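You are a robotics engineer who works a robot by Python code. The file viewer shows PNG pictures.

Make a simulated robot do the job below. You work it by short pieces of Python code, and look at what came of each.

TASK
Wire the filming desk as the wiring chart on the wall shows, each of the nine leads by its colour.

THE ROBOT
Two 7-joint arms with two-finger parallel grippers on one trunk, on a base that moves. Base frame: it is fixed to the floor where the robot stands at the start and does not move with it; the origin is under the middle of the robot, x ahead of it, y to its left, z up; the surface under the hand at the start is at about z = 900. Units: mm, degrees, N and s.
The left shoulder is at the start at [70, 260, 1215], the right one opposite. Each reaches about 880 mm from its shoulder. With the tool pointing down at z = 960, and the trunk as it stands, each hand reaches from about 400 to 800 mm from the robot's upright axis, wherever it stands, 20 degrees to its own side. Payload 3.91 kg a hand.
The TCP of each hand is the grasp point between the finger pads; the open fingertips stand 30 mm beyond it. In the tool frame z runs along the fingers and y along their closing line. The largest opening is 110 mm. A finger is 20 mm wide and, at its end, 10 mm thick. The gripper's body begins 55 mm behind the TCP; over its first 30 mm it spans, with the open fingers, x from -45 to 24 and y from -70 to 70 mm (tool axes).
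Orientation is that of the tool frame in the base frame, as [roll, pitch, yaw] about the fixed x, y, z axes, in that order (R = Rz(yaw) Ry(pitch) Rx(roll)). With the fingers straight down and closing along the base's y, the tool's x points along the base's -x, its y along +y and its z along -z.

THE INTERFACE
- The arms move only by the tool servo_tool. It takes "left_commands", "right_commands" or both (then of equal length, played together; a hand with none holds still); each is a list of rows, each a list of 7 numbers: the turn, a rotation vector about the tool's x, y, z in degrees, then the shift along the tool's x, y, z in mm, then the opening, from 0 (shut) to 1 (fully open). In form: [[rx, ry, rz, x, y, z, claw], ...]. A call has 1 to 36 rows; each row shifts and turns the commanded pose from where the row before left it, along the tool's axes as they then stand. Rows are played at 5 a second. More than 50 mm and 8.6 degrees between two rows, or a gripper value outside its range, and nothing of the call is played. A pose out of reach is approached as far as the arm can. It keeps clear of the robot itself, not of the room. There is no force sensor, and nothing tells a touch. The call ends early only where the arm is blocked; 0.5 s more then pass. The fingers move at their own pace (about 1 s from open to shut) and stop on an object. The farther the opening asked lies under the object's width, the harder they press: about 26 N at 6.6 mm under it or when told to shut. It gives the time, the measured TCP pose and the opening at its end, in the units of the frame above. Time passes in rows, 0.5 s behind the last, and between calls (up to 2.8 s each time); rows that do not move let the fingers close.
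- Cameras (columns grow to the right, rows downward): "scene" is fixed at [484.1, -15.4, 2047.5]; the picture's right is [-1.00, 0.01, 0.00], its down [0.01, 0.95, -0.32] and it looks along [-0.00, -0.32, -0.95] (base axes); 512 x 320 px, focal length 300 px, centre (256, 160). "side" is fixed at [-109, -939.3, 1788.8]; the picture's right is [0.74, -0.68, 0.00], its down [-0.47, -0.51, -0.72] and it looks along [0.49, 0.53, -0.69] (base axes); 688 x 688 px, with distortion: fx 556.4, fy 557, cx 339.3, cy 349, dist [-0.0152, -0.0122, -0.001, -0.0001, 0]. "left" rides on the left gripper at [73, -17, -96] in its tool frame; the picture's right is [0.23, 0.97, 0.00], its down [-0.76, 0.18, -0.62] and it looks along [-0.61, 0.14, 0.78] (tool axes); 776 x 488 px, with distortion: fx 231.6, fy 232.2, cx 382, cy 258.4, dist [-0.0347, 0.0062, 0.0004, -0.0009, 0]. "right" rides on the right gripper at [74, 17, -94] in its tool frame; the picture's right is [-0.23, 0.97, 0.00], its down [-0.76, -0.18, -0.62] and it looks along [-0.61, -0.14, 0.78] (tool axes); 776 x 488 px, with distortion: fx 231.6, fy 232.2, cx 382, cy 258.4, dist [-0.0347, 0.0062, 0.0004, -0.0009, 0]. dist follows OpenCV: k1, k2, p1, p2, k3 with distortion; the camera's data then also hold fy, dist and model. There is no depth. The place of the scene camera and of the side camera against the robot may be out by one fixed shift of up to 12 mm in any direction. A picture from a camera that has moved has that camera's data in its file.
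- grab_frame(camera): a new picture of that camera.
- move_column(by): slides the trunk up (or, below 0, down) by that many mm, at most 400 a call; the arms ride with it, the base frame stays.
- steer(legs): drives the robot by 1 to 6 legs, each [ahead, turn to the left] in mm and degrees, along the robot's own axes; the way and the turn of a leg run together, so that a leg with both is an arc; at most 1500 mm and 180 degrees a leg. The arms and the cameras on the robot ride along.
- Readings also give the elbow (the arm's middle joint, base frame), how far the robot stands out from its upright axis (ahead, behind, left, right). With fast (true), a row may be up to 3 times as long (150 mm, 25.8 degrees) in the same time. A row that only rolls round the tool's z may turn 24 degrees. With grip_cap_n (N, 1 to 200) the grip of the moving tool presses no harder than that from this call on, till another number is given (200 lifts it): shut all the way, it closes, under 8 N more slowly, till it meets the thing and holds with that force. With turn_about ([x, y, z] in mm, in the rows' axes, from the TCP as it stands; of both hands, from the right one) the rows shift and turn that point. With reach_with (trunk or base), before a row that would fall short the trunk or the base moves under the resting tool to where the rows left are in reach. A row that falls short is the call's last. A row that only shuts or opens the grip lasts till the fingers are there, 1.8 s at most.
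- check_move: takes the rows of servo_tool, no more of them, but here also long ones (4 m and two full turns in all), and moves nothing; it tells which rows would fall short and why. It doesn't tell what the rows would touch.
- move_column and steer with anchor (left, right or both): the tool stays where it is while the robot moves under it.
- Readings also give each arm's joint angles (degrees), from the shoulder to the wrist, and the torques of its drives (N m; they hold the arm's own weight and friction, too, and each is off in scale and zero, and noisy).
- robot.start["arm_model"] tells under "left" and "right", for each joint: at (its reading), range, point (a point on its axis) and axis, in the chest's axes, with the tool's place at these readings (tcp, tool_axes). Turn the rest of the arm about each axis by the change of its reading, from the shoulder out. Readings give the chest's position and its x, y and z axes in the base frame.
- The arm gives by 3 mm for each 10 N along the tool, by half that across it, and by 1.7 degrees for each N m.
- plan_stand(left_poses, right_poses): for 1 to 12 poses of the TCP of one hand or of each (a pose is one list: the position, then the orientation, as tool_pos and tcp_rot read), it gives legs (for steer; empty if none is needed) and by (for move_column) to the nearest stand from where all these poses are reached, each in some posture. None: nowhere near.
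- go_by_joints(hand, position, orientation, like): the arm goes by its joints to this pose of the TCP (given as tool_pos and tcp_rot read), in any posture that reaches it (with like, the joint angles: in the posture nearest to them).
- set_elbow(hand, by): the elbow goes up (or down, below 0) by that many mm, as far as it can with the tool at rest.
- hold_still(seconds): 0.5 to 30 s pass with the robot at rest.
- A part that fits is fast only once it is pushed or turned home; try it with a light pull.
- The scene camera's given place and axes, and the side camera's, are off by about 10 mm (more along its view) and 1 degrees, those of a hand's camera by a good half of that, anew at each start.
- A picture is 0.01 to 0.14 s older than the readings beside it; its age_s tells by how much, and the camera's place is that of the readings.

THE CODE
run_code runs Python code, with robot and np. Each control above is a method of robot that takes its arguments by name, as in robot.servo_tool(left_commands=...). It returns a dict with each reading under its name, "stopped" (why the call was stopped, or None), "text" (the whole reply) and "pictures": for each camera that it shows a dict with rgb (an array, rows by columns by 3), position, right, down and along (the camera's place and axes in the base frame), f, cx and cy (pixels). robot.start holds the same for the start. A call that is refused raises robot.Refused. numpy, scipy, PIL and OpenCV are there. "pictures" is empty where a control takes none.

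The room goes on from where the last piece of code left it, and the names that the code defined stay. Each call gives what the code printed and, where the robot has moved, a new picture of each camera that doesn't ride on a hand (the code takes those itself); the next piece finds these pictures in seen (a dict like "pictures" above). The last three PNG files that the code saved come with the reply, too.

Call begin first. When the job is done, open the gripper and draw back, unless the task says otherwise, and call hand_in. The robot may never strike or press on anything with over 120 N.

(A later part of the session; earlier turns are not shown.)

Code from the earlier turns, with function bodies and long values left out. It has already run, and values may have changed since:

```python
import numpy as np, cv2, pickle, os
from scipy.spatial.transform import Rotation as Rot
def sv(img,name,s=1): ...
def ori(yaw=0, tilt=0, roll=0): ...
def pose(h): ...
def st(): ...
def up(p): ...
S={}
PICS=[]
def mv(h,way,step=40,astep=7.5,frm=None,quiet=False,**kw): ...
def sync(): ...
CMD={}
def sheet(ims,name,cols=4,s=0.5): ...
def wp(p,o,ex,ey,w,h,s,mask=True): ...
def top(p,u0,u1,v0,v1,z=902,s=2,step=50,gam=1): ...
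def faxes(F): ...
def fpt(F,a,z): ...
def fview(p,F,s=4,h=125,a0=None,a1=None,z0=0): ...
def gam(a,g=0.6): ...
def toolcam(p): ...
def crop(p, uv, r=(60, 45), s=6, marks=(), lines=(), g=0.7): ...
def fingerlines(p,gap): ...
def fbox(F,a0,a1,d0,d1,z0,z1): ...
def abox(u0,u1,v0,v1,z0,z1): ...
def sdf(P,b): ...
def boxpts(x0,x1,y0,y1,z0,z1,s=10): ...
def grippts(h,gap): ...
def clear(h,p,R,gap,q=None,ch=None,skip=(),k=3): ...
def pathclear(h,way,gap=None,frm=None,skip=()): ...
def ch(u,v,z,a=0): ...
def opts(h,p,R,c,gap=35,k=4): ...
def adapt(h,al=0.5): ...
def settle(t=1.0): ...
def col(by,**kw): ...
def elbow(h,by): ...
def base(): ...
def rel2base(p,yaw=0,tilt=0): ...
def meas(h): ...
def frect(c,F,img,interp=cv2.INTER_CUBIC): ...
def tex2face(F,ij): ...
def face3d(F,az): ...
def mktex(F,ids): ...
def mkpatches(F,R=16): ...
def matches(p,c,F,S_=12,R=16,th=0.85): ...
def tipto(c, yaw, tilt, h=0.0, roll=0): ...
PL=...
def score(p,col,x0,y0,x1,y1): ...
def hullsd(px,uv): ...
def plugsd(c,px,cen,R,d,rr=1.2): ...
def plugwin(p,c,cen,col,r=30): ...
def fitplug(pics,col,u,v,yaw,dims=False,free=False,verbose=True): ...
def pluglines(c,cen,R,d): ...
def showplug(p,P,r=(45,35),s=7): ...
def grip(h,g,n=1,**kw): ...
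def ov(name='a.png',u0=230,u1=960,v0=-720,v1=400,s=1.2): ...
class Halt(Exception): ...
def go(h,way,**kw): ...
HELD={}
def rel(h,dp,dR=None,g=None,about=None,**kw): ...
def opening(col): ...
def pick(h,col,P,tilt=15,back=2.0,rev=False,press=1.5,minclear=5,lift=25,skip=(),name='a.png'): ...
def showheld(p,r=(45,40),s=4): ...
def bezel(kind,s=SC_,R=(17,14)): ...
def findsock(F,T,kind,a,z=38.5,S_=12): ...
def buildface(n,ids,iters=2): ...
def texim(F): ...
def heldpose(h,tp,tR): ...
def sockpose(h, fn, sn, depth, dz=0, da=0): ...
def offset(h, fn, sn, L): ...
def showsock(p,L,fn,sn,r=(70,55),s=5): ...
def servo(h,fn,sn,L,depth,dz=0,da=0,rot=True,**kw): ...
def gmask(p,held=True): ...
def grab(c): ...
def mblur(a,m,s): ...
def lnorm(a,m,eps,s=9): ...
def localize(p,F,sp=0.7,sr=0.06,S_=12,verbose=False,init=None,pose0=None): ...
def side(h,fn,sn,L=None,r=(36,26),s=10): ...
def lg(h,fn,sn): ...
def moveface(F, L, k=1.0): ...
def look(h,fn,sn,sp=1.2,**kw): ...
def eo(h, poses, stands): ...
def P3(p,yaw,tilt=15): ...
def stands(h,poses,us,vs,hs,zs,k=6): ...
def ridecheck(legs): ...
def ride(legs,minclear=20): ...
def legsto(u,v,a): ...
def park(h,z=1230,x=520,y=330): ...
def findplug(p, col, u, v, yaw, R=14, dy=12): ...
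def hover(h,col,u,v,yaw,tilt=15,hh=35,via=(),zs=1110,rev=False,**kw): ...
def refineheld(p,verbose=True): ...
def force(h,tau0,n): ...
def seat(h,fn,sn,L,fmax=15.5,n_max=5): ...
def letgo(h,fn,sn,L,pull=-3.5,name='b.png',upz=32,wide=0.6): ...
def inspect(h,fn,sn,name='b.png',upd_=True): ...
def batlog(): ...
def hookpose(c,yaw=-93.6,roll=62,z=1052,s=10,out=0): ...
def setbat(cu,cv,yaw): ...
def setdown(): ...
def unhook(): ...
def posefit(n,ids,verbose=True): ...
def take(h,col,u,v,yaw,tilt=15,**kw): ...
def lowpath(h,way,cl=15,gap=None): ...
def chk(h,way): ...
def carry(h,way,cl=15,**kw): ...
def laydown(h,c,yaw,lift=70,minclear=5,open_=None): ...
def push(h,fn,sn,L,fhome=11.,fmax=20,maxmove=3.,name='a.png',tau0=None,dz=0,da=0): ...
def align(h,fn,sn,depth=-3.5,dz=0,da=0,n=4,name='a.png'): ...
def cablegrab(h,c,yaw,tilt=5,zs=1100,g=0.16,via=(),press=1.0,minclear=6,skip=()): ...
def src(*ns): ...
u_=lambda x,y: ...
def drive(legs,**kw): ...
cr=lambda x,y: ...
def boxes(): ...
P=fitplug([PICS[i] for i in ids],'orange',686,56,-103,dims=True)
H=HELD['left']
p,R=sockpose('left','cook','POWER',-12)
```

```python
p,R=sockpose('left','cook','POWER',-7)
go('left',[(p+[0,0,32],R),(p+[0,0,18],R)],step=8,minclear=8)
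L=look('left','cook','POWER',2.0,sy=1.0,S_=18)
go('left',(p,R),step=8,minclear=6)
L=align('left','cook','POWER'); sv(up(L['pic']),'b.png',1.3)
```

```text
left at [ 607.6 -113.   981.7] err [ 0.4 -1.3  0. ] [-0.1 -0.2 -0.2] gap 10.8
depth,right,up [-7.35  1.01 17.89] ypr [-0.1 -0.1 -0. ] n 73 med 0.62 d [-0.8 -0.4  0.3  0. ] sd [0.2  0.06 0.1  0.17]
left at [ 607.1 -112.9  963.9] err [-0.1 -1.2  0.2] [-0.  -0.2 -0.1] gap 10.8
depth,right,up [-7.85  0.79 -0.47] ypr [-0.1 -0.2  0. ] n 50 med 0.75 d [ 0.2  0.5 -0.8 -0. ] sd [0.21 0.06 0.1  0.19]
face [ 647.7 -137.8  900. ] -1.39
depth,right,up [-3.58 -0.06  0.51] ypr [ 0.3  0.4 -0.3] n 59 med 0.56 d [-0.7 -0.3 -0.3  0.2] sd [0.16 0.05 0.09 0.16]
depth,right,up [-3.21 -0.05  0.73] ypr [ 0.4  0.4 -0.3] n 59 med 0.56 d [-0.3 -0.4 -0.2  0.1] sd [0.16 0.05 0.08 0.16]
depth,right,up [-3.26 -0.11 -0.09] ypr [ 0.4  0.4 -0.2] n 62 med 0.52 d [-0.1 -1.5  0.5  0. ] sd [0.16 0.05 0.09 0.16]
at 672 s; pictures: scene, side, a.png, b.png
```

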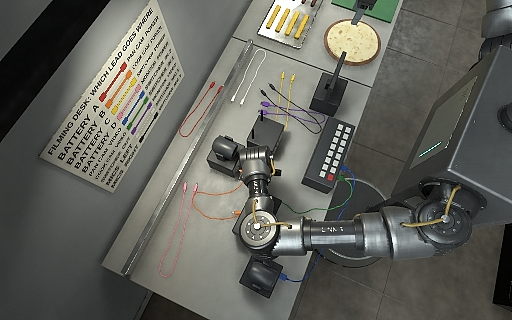

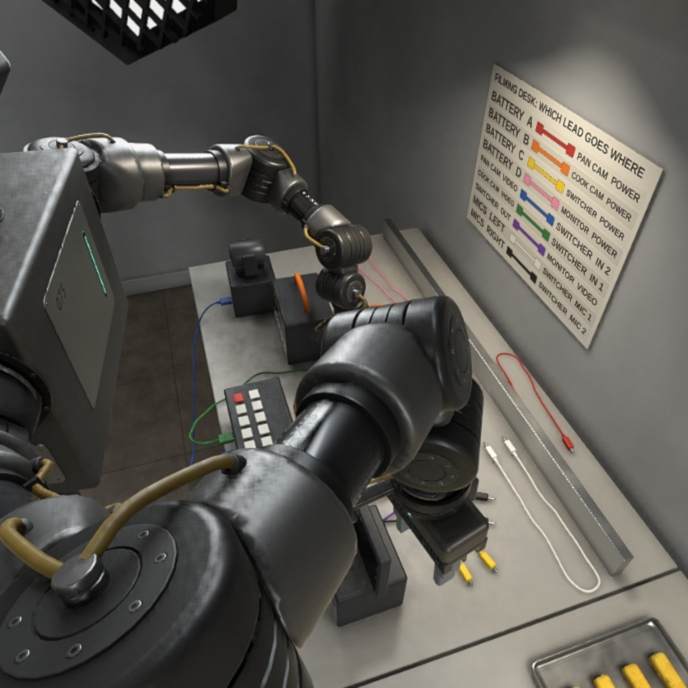

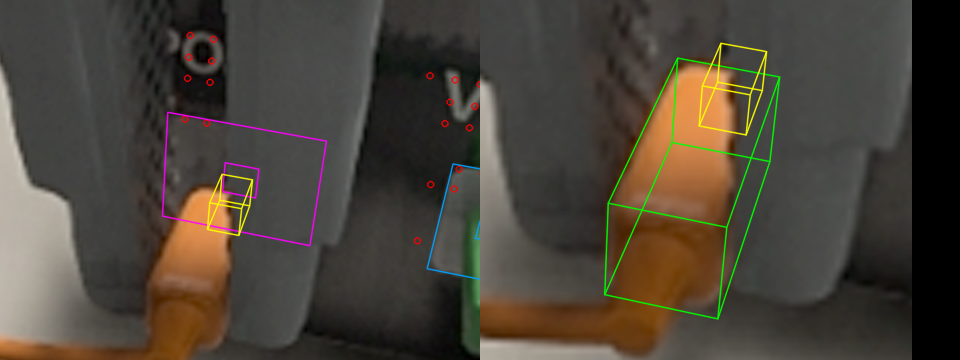

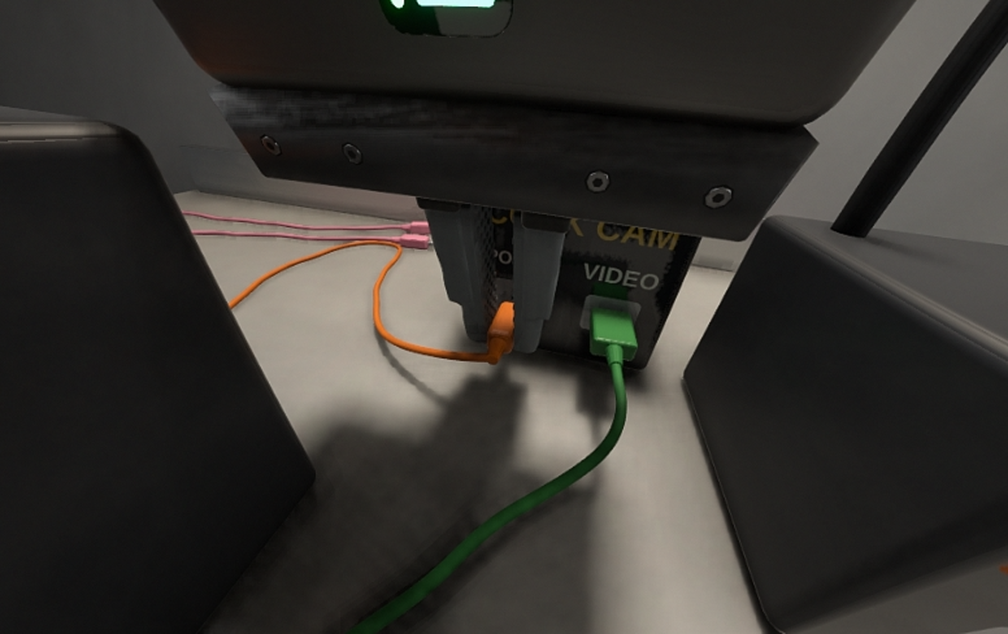

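```python
L=push('left','cook','POWER',L)
```

```text
-0N -2.2(0.3,-0.7) | -1N -1.9(0.0,-0.2) | -0N -0.6(0.1,-0.1) | 1N 0.4(-0.3,-0.4) | 3N 1.4(-0.3,-0.4) | 4N 2.8(-0.3,-0.4) | 7N 4.2(-0.3,-0.4) | 8N 4.7(-0.2,-0.4) | 8N 7.5(-0.2,-0.5) | 8N 8.3(-0.3,-0.4) | 9N 9.5(-0.2,-0.5) | 12N 9.4(-0.3,-0.5)
END home ypr [ 0.6  1.  -0.1] n 63
at 679 s; pictures: scene, side, a.png
```

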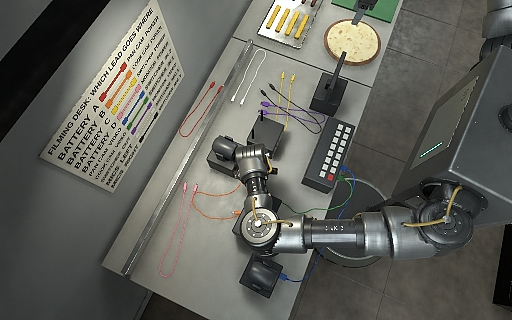

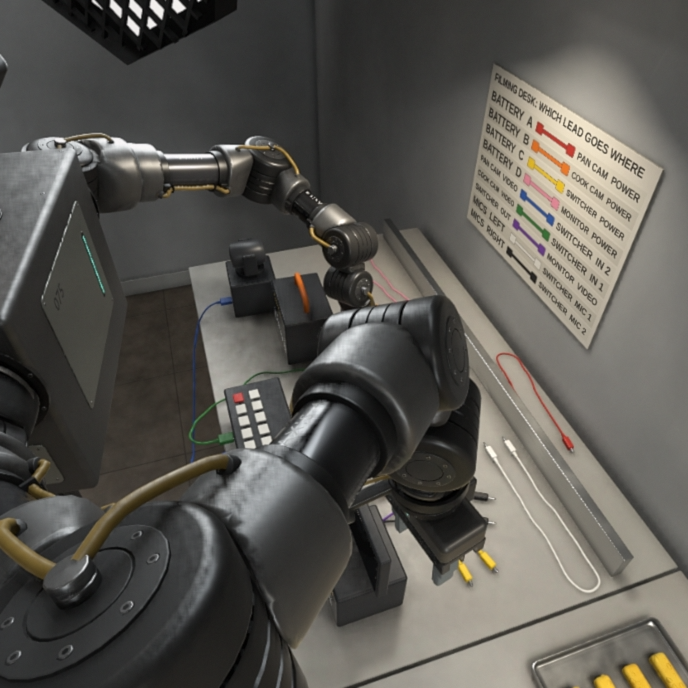

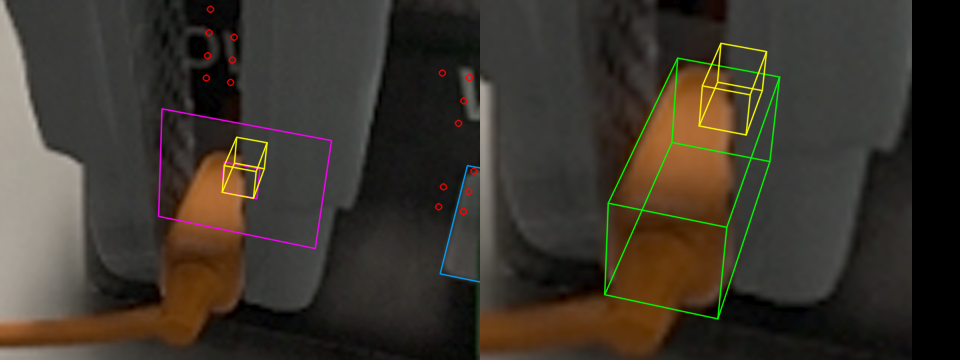

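```python
letgo('left','cook','POWER',L,wide=0.4)
go('left',[([600,-110,1060],ori(-5,18)),([560,-90,1150],ori(-20,5),1.0)],minclear=6,step=25); a=grab('left')
sv(top(a,330,830,-330,300,s=1.7),'a.png'); sv(up(a),'c.png',1.3)
```

```text
pull F -5.9 depth,right,up [ 9.56 -0.28 -0.39] ypr [ 1.2 -0.3 -0.1] n 62 med 0.63 d [-1.4 -1.3  0.1 -0.7] sd [0.18 0.04 0.08 0.21]
loc n 139 med 0.58 d [-1.74 -1.67  0.02] [-0.05 -0.02  0.   -0.56] sd [0.12 0.05 0.08 0.12]
face [ 649.2 -136.1  900. ] -1.95
left at [ 560.9  -92.  1149.7] err [ 0.9 -2.  -0.3] [-0.2  0.2  0.1] gap 110.0
at 686 s; pictures: scene, side, b.png, a.png, c.png
```

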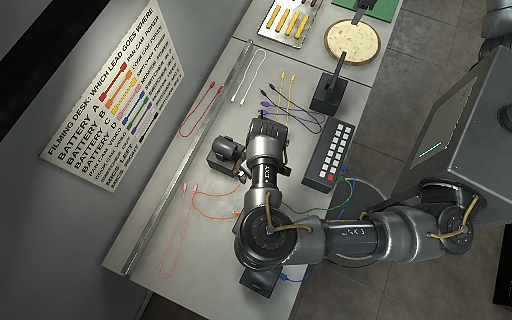

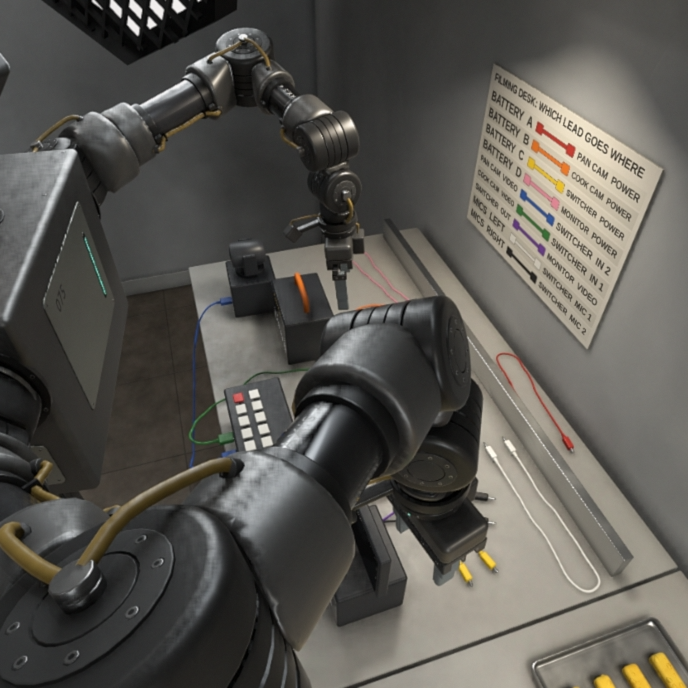

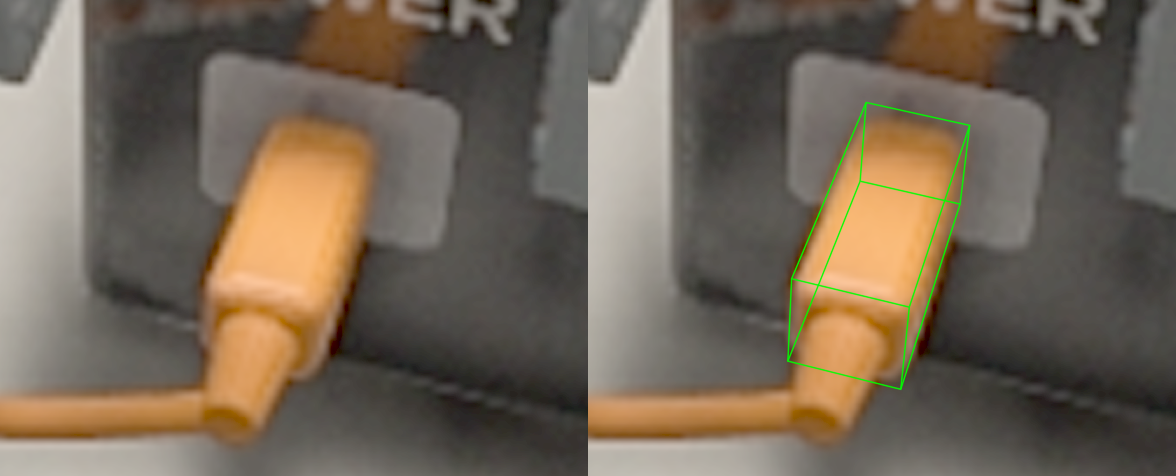

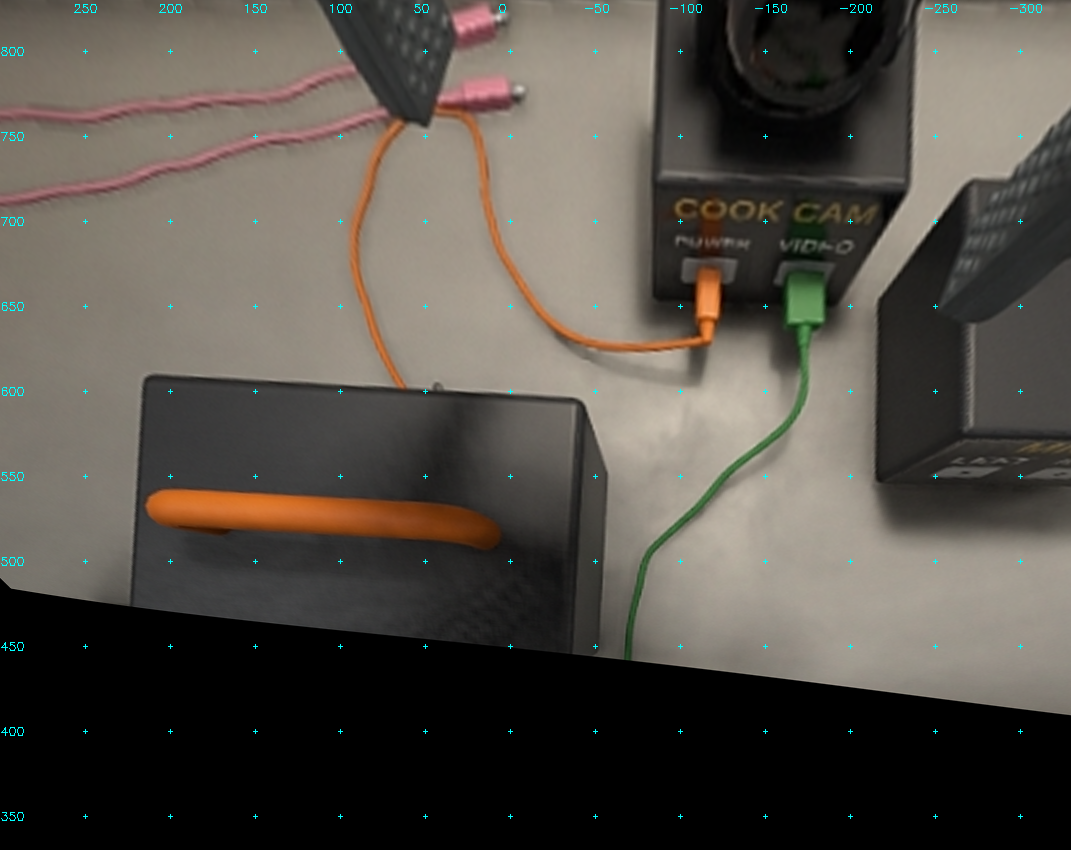

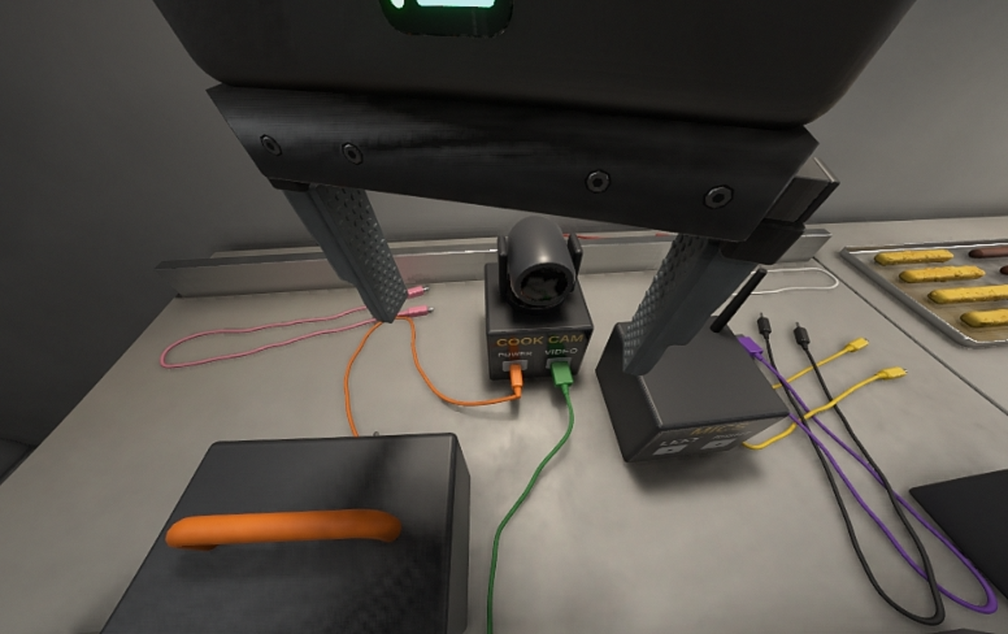

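```python
def bestgrab(h,pts,gap=18,dirs=(0,180),tilts=(0,8,15),dy=(-20,0,20),k=2):
    pts=np.array(pts,float)
    for i in range(1,len(pts)-1):
        t=pts[i+1]-pts[i-1]; y0=np.degrees(np.arctan2(t[1],t[0])); o=[]
        for d in dirs:
            for e in dy:
                for tl in tilts:
                    p,R=tipto(pts[i],y0+d+e,tl,0); o.append((clear(h,p,R,gap,k=1)[0],round(y0+d+e),tl))
        o.sort(reverse=True); print(pts[i],round(y0),o[:k])
bestgrab('left',[(440,-69),(480,-74),(505,-82),(527,-105),(540,-117),(550,-128),(570,-155)],k=3)
```

```text
[480. -74.] -11 [((-29, 'bat', 'body'), 9, 15), ((-32, 'bat', 'body'), 149, 15), ((-32, 'bat', 'body'), 9, 8)]
[505. -82.] -33 [((-13, 'bat', 'bump'), 127, 15), ((-18, 'bat', 'body'), 147, 15), ((-22, 'bat', 'bump'), 127, 8)]
[ 527. -105.] -45 [((6, 'bat', 'bump'), 135, 15), ((3, 'bat', 'bump'), 115, 8), ((-1, 'bat', 'bump'), 135, 8)]
[ 540. -117.] -45 [((10, 'bat', 'bump'), 135, 8), ((7, 'bat', 'bump'), 115, 0), ((6, 'mic', 'camera'), 115, 8)]
[ 550. -128.] -52 [((14, 'mic', 'camera'), 108, 0), ((13, 'bat', 'bump'), 128, 0), ((12, 'bat', 'body'), -32, 0)]
at 686 s; pictures: none, as the robot has not moved
```

```python
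ims=cablegrab('left',(549,-127),-35,tilt=0,zs=1090,g=0.18)
sheet(ims,'a.png',3,1)
rel('left',[0,0,28],step=10)
go('left',[([530,-160,958],ori(-15,0)),([520,-182,958],ori(0,0))],step=8,minclear=6,al=0)
a=grab('left'); sv(up(a),'b.png',1.3)
```

```text
left at [ 550.4 -126.   956.3] err [1.4 1.  1.3] [0.  0.2 0.1] gap 20.2
gap 2.9
left at [ 518.7 -180.6  957.6] err [-1.3  1.4 -0.4] [-0.1  0.2  0.1] gap 2.9
at 693 s; pictures: scene, side, a.png, b.png
```

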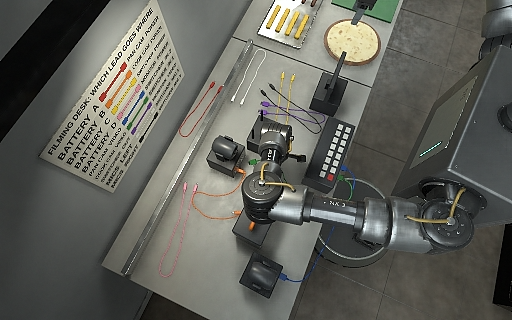

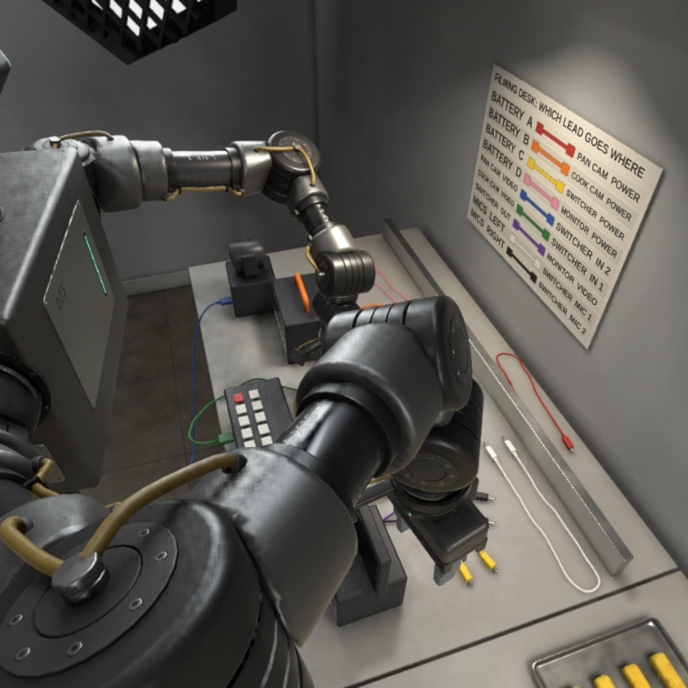

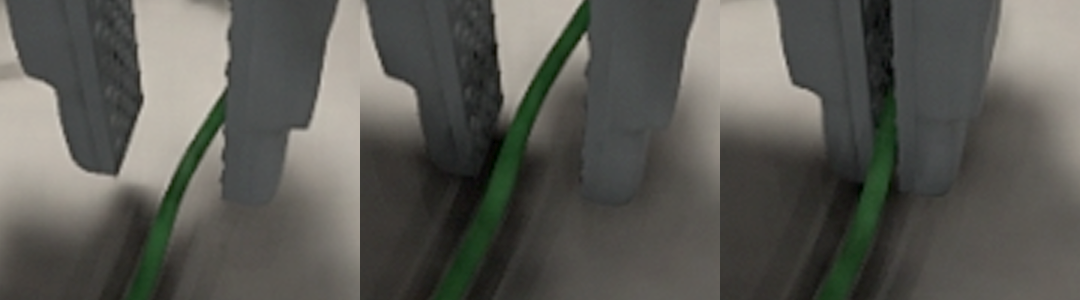

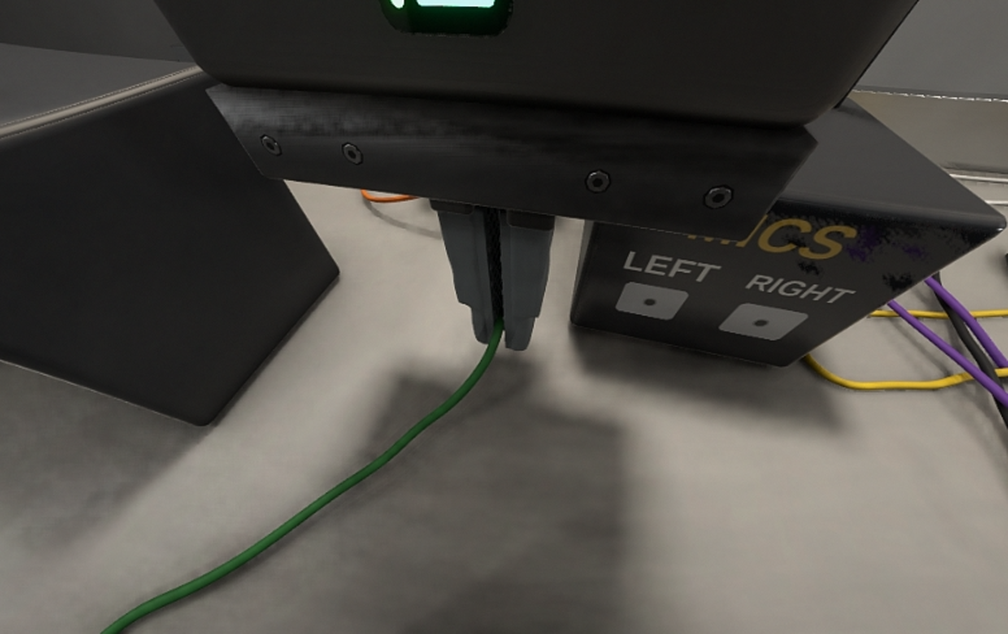

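```python
MICID=[a['id']]
go('left',[([520,-198,953],ori(3,0))],step=8,minclear=5,al=0); grip('left',0.16); rel('left',[0,0,45],step=15); grip('left',1.0)
for p,yw,tl in [((515,-225,1015),-3,12),((510,-268,1005),-8,15),((490,-255,1000),-8,22)]:
    try:
        go('left',[(p,ori(yw,tl))],step=20,minclear=7); MICID.append(grab('left')['id'])
    except Halt: pass
sheet([up(PICS[i]) for i in MICID],'a.png',2,0.8); print(MICID)
go('left',[((500,-150,1120),ori(-20,0))],step=25); a=grab('left'); sv(top(a,330,700,-330,100,s=2),'b.png')
```

```text
left at [ 519.7 -197.7  953. ] err [-0.3  0.3  0. ] [-0.2  0.2  0.1] gap 2.9
left at [ 519.9 -195.8  981.4] err [ -0.1   2.2 -16.6] [-0.1  0.2 -0.2] gap 109.9
NOT MOVED left hand would fall short: row 1 (row 1: joint 5, 7 at its end (1 is at the shoulder); short by 30.0 mm and 12.0 degrees; another posture of the arm reaches the last pose; with reach_with the robot looks for a place from which the rows are in reach)
NOT MOVED left hand would fall short: row 1 (row 1: joint 5, 7 at its end (1 is at the shoulder); short by 60.0 mm and 15.0 degrees; another posture of the arm reaches the last pose; with reach_with the robot looks for a place from which the rows are in reach)
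NOT MOVED left hand would fall short: row 1 (row 1: joint 5, 7 at its end (1 is at the shoulder); short by 62.0 mm and 23.0 degrees; another posture of the arm reaches the last pose; with reach_with the robot looks for a place from which the rows are in reach)
[292]
left at [ 499.4 -149.4 1104.5] err [ -0.6   0.6 -15.5] [-0.2 -0.2 -0.2] gap 109.9
at 699 s; pictures: scene, side, a.png, b.png
```

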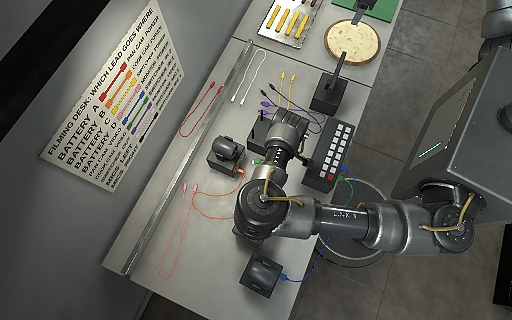

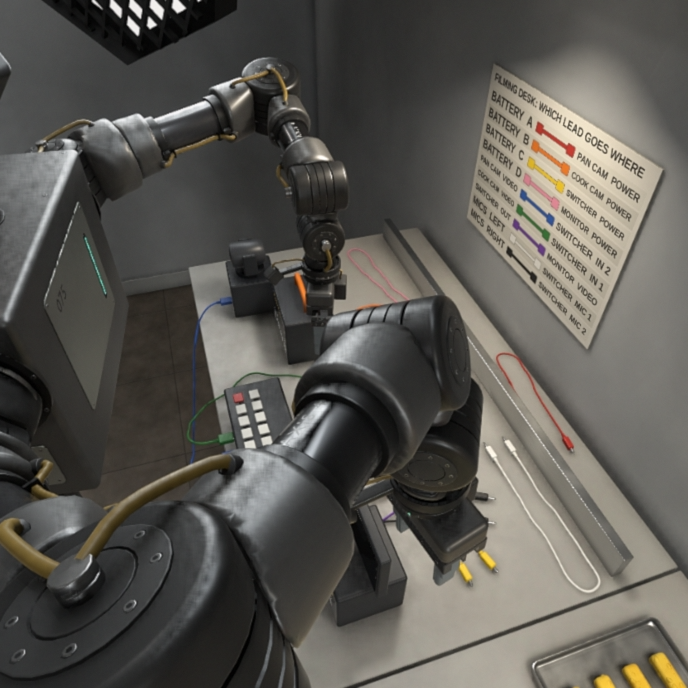

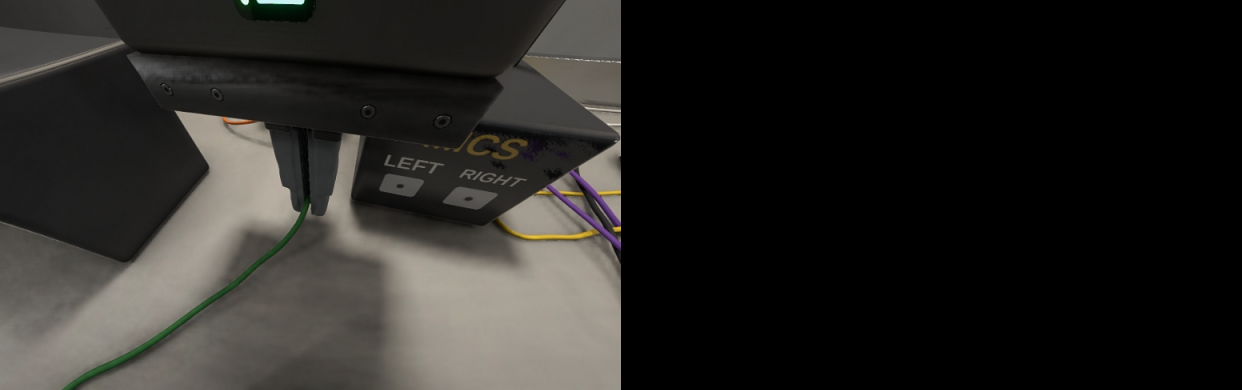

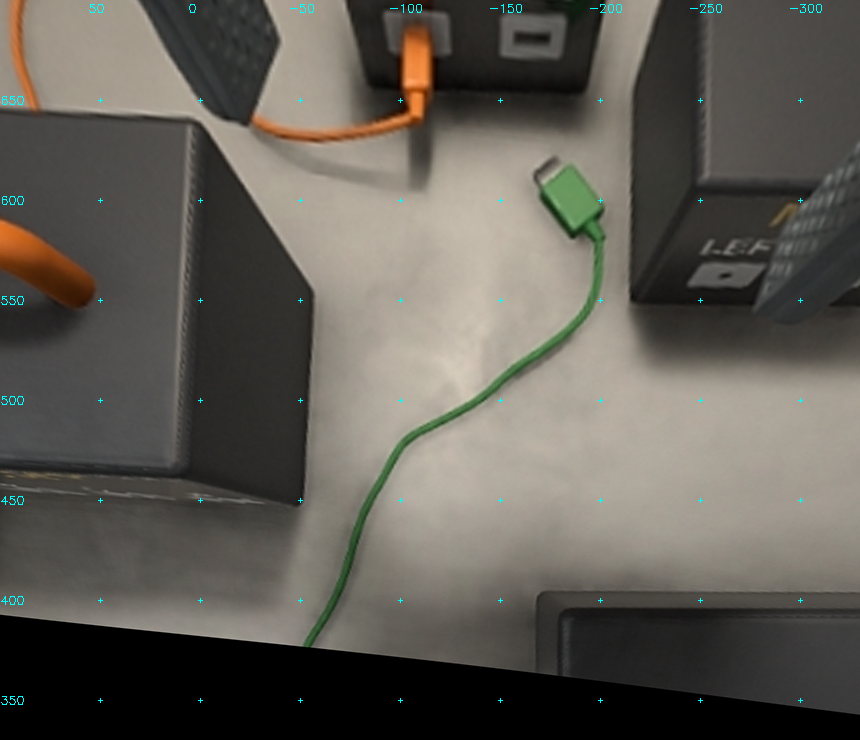

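```python
_mv0=mv
LOAD={'left':0,'right':0}
def mv(h,way,*a,**kw):
    ok=_mv0(h,way,*a,**kw); p,R=pose(h); e=np.linalg.norm(p-CMD[h][0]); an=np.degrees(Rot.from_matrix(R@CMD[h][1].T).magnitude())
    if ok and not LOAD[h] and (e>8 or an>3): print('FELL SHORT',round(e,1),round(an,1),S[h+'_joint angles']); CMD[h]=(p,R); return False
    return ok
sync(); st()
bestgrab('left',[(450,-84),(478,-102),(490,-120),(502,-140),(515,-158),(530,-180)],k=3)
sv(crop(grab('side'),(225,440),(60,45),8)[::-1,::-1].copy(),'a.png')
```

```text
left [ 499.4 -149.4 1104.5] ytr [-20.2   0.2  -0.1] gap 109.9 q [98.9, 31.1, -108.7, 118.0, -73.8, 0.1, 163.6] elb [ 484.   77. 1435.]
right [ 452.9 -685.2 1269.9] ytr [12.   5.1  0. ] gap 55.2 q [130.7, 45.2, -122.7, 115.8, -72.3, 20.2, 136.6] elb [ 240. -836. 1566.]
base [  21. -293.] -8.0 chest z 1393.3 t 699.2 None
[ 478. -102.] -42 [((3, 'mic', 'camera'), 118, 15), ((2, 'bat', 'bump'), 118, 8), ((-6, 'bat', 'body'), 138, 15)]
[ 490. -120.] -58 [((14, 'bat', 'bump'), 102, 0), ((9, 'mic', 'camera'), 122, 8), ((8, 'bat', 'body'), 142, 15)]
[ 502. -140.] -57 [((16, 'mic', 'camera'), 143, 8), ((15, 'mic', 'camera'), 123, 0), ((15, 'bat', 'body'), 143, 0)]
[ 515. -158.] -55 [((23, 'bat', 'body'), -35, 8), ((19, 'mic', 'camera'), 145, 0), ((19, 'mic', 'bump'), -55, 0)]
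at 699 s; pictures: a.png
```

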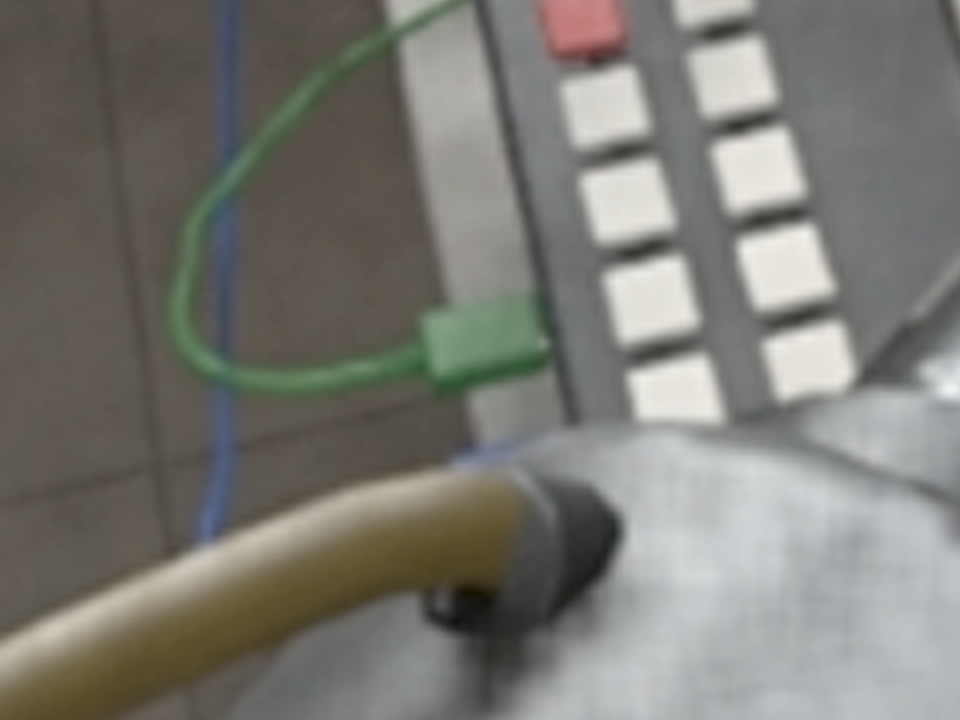

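```python
ims=cablegrab('left',(515,-158),-45,tilt=5,zs=1090,g=0.18)
go('left',[([505,-150,950],ori(-45,5)),([478,-122,980],ori(-40,5)),([455,-100,980],ori(-40,5))],step=8,minclear=5,al=0)
settle(.5); a=grab('left'); sv(top(a,400,700,-300,0,s=2.5),'b.png')
```

```text
left at [ 512.3 -156.3  956.7] err [-1.1  0.1  0.9] [-0.1  0.1  0.3] gap 19.8
gap 2.7
left at [455.4 -99.3 978.7] err [ 0.4  0.7 -1.3] [-0.1  0.2 -0. ] gap 2.7
at 707 s; pictures: scene, side, b.png
```

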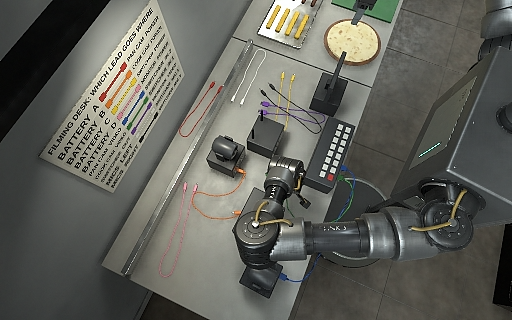

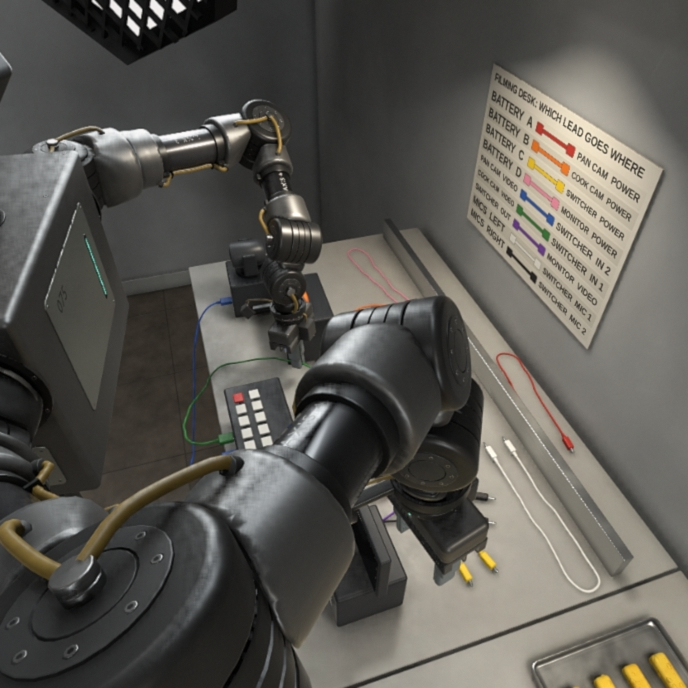

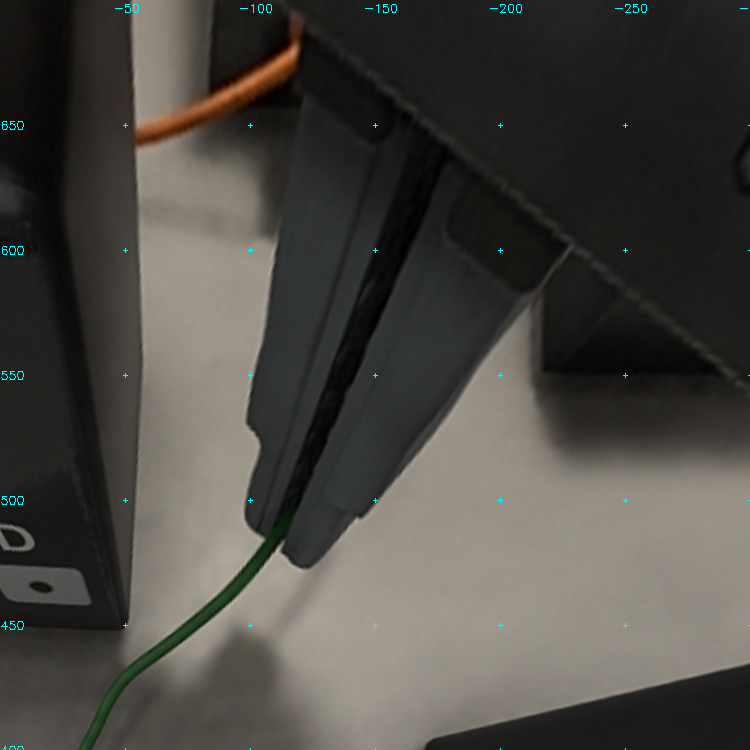

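```python
grip('left',0.2); go('left',[([470,-120,1060],ori(-40,5)),([510,-140,1090],ori(-25,0),1.0)],step=20,minclear=5); settle(.5)
a=grab('left'); sv(top(a,380,700,-300,0,s=2.5),'b.png')
```

```text
left at [ 510.4 -139.2 1090.2] err [0.4 0.8 0.2] [-0.1  0.5 -0.1] gap 109.9
at 710 s; pictures: scene, side, b.png
```

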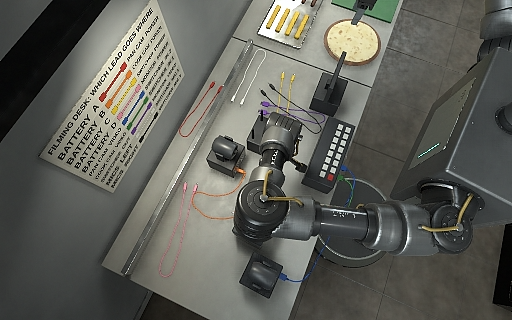

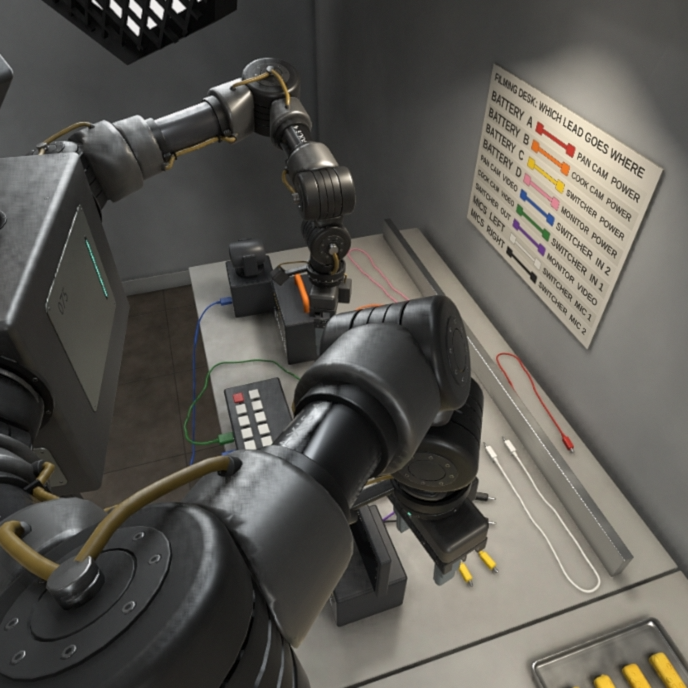

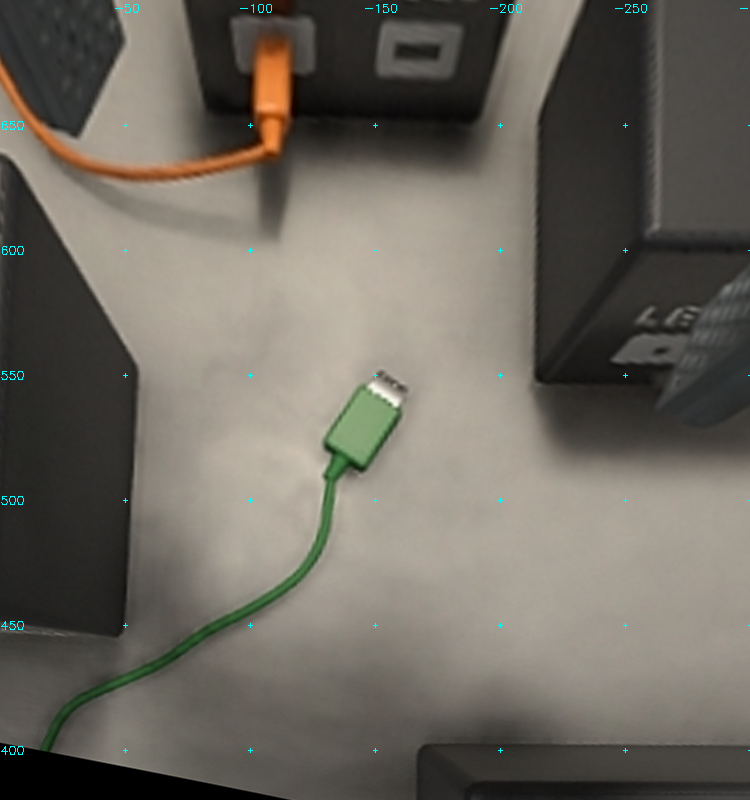

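```python
p,R=tipto((528,-144),-31,20,0); print(clear('left',p,R,31))
b,c=take('left','green',528,-144,-31,tilt=20,zs=1070,minclear=6)
p,R=sockpose('left','cook','VIDEO',-9); print(np.round(p),clear('left',p,R,20))
```

```text
[(-3, 'bat', 'body'), (20, 'bathandle', 'body'), (36, 'sw', 'body')]
NOT MOVED, clearance [(34, 'bat', 'finger'), (2, 'bat', 'body')]
Traceback (most recent call last):
  File "code148", line 2, in <module>
    b,c=take('left','green',528,-144,-31,tilt=20,zs=1070,minclear=6)
        ~~~~^^^^^^^^^^^^^^^^^^^^^^^^^^^^^^^^^^^^^^^^^^^^^^^^^^^^^^^^
  File "code80", line 5, in take
    P=hover(h,col,u,v,yaw,tilt,**kw); b,c=pick(h,col,P,tilt,rev=kw.get('rev',False),skip=kw.get('skip',()),**pk)
  File "code61", line 16, in hover
    go(h,list(via)+[([p[0],p[1],zs],R,opening(col)),(p,R)],**kw)
    ~~^^^^^^^^^^^^^^^^^^^^^^^^^^^^^^^^^^^^^^^^^^^^^^^^^^^^^^^^^^
  File "code49", line 5, in go
    if not _go(h,way,**kw): raise Halt('move not made or stopped')
                            ^^^^^^^^^^^^^^^^^^^^^^^^^^^^^^^^^^^^^^
Halt: move not made or stopped
at 710 s; pictures: none, as the robot has not moved
```

```python
print(clear('left',*tipto((528,-144),-31,5,0),31),clear('left',*tipto((560,-152),-25,20,0),31),clear('left',*tipto((560,-152),-25,5,0),31),clear('left',*tipto((550,-156),-28,20,0),31),clear('left',*tipto((550,-156),-28,5,0),31))
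b,c=take('left','green',528,-144,-31,tilt=5,zs=1070,minclear=6)
```

```text
[(11, 'bat', 'body'), (18, 'mic', 'bump'), (45, 'bathandle', 'body')] [(5, 'bat', 'body'), (17, 'mic', 'body'), (33, 'bathandle', 'body')] [(-4, 'mic', 'body'), (19, 'bat', 'body'), (38, 'cook', 'bump')] [(8, 'bat', 'body'), (18, 'mic', 'bump'), (34, 'bathandle', 'body')] [(5, 'mic', 'body'), (22, 'bat', 'body'), (47, 'cook', 'bump')]
left at [ 526.5 -141.3  965.1] err [ 0.4  1.6 -0.7] [-0.1 -0.2 -0.1] gap 30.6
green plug [ 527.55 -145.35  -32.62] rms 0.31 n 732
green plug [ 527.53 -145.34  -32.59] rms 0.31 n 735
green plug [ 527.18 -144.79  -32.16] rms 0.31 n 813
gap 18.9 TCP z 930.1 expected 930.8 pitch 4.86
in grip: along,left [-1.15  0.12] rms 0.32 413
at 715 s; pictures: scene, side, a.png
```

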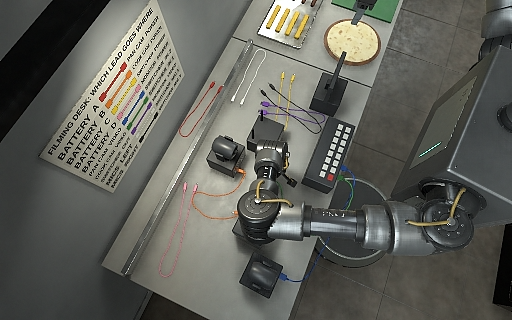

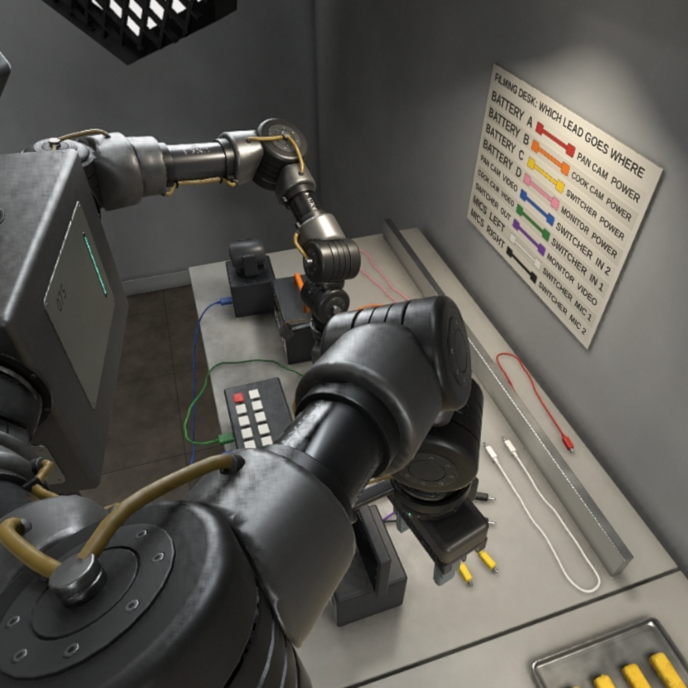

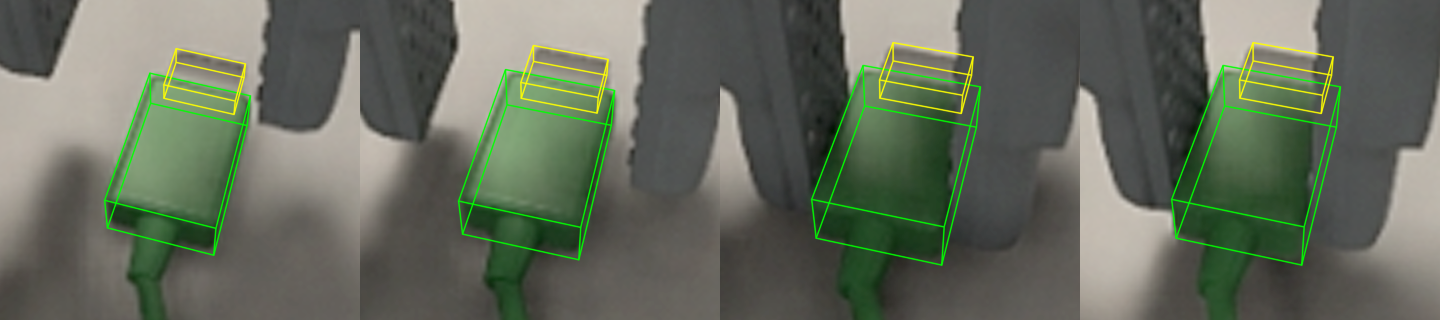

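```python
print(clear('left',*tipto((535,-160),-28,5,0),31),clear('left',*tipto((535,-160),-28,20,0),31))
laydown('left',(535,-160),-28,lift=40)
p,R=tipto((535,-160),-28,20,35)
go('left',[(p,R,opening('green'))],minclear=5); a=grab('left'); P=findplug(a,'green',535,-160,-28)
b,c=take('left','green',*P['c'][:2],P['yaw'],tilt=20,zs=p[2],minclear=5)
p,R=sockpose('left','cook','VIDEO',-9); print(np.round(p),clear('left',p,R,20))
```

```text
[(2, 'mic', 'bump'), (27, 'bat', 'body'), (40, 'sw', 'camera')] [(13, 'bat', 'body'), (20, 'mic', 'bump'), (28, 'sw', 'camera')]
NOT MOVED, clearance [(16, 'mic', 'bump'), (2, 'mic', 'bump')]
Traceback (most recent call last):
  File "code150", line 2, in <module>
    laydown('left',(535,-160),-28,lift=40)
    ~~~~~~~^^^^^^^^^^^^^^^^^^^^^^^^^^^^^^^
  File "code83", line 4, in laydown
    go(h,[(p+[0,0,25],R),(p,R,None,8)],step=25,al=0,minclear=minclear)
    ~~^^^^^^^^^^^^^^^^^^^^^^^^^^^^^^^^^^^^^^^^^^^^^^^^^^^^^^^^^^^^^^^^
  File "code49", line 5, in go
    if not _go(h,way,**kw): raise Halt('move not made or stopped')
                            ^^^^^^^^^^^^^^^^^^^^^^^^^^^^^^^^^^^^^^
Halt: move not made or stopped
at 715 s; pictures: none, as the robot has not moved
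```

```python
o=[]
for u in range(510,600,10):
    for v in range(-170,-125,5):
        for y in (-40,-30,-20,-10,0):
            o.append((min(clear('left',*tipto((u,v),y,t,0),31,k=1)[0][0] for t in(5,20)),u,v,y))
o.sort(reverse=True); print(o[:8])
_,u,v,y=o[0]
laydown('left',(u,v),y,lift=40)
p,R=tipto((u,v),y,20,35)
go('left',[(p,R,opening('green'))],minclear=5); a=grab('left'); P=findplug(a,'green',u,v,y)
b,c=take('left','green',*P['c'][:2],P['yaw'],tilt=20,zs=p[2],minclear=5)
p,R=sockpose('left','cook','VIDEO',-9); print(np.round(p),clear('left',p,R,20))
```

```text
[(17, 510, -165, -30), (16, 510, -170, -40), (14, 510, -165, -40), (14, 510, -170, -30), (13, 520, -165, -40), (13, 510, -155, -20), (13, 510, -160, -30), (11, 520, -160, -30)]
left at [ 508.2 -163.   930.4] err [ 0.2  0.9 -1.4] [0.1 0.2 0.1] gap 18.9
left at [ 502.5 -160.6  965.1] err [ 0.2 -0.1 -1.5] [0.1 0.3 0.3] gap 30.8
green plug [ 510.18 -165.48  -27.33] rms 0.26 n 751
left at [ 500.9 -161.5  968.6] err [-1.4 -0.1  2. ] [ 0.3 -0.2 -0.2] gap 30.8
green plug [ 511.21 -165.36  -27.1 ] rms 0.26 n 751
green plug [ 511.22 -165.36  -27.07] rms 0.26 n 752
green plug [ 511.83 -164.42  -26.95] rms 0.27 n 768
gap 18.9 TCP z 932.6 expected 931.6 pitch 19.97
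in grip: along,left [-0.55  0.02] rms 0.28 359
[ 606. -160.  965.] [(7, 'mic', 'body'), (20, 'ant', 'body'), (23, 'cook', 'finger')]
at 724 s; pictures: scene, side, a.png
```

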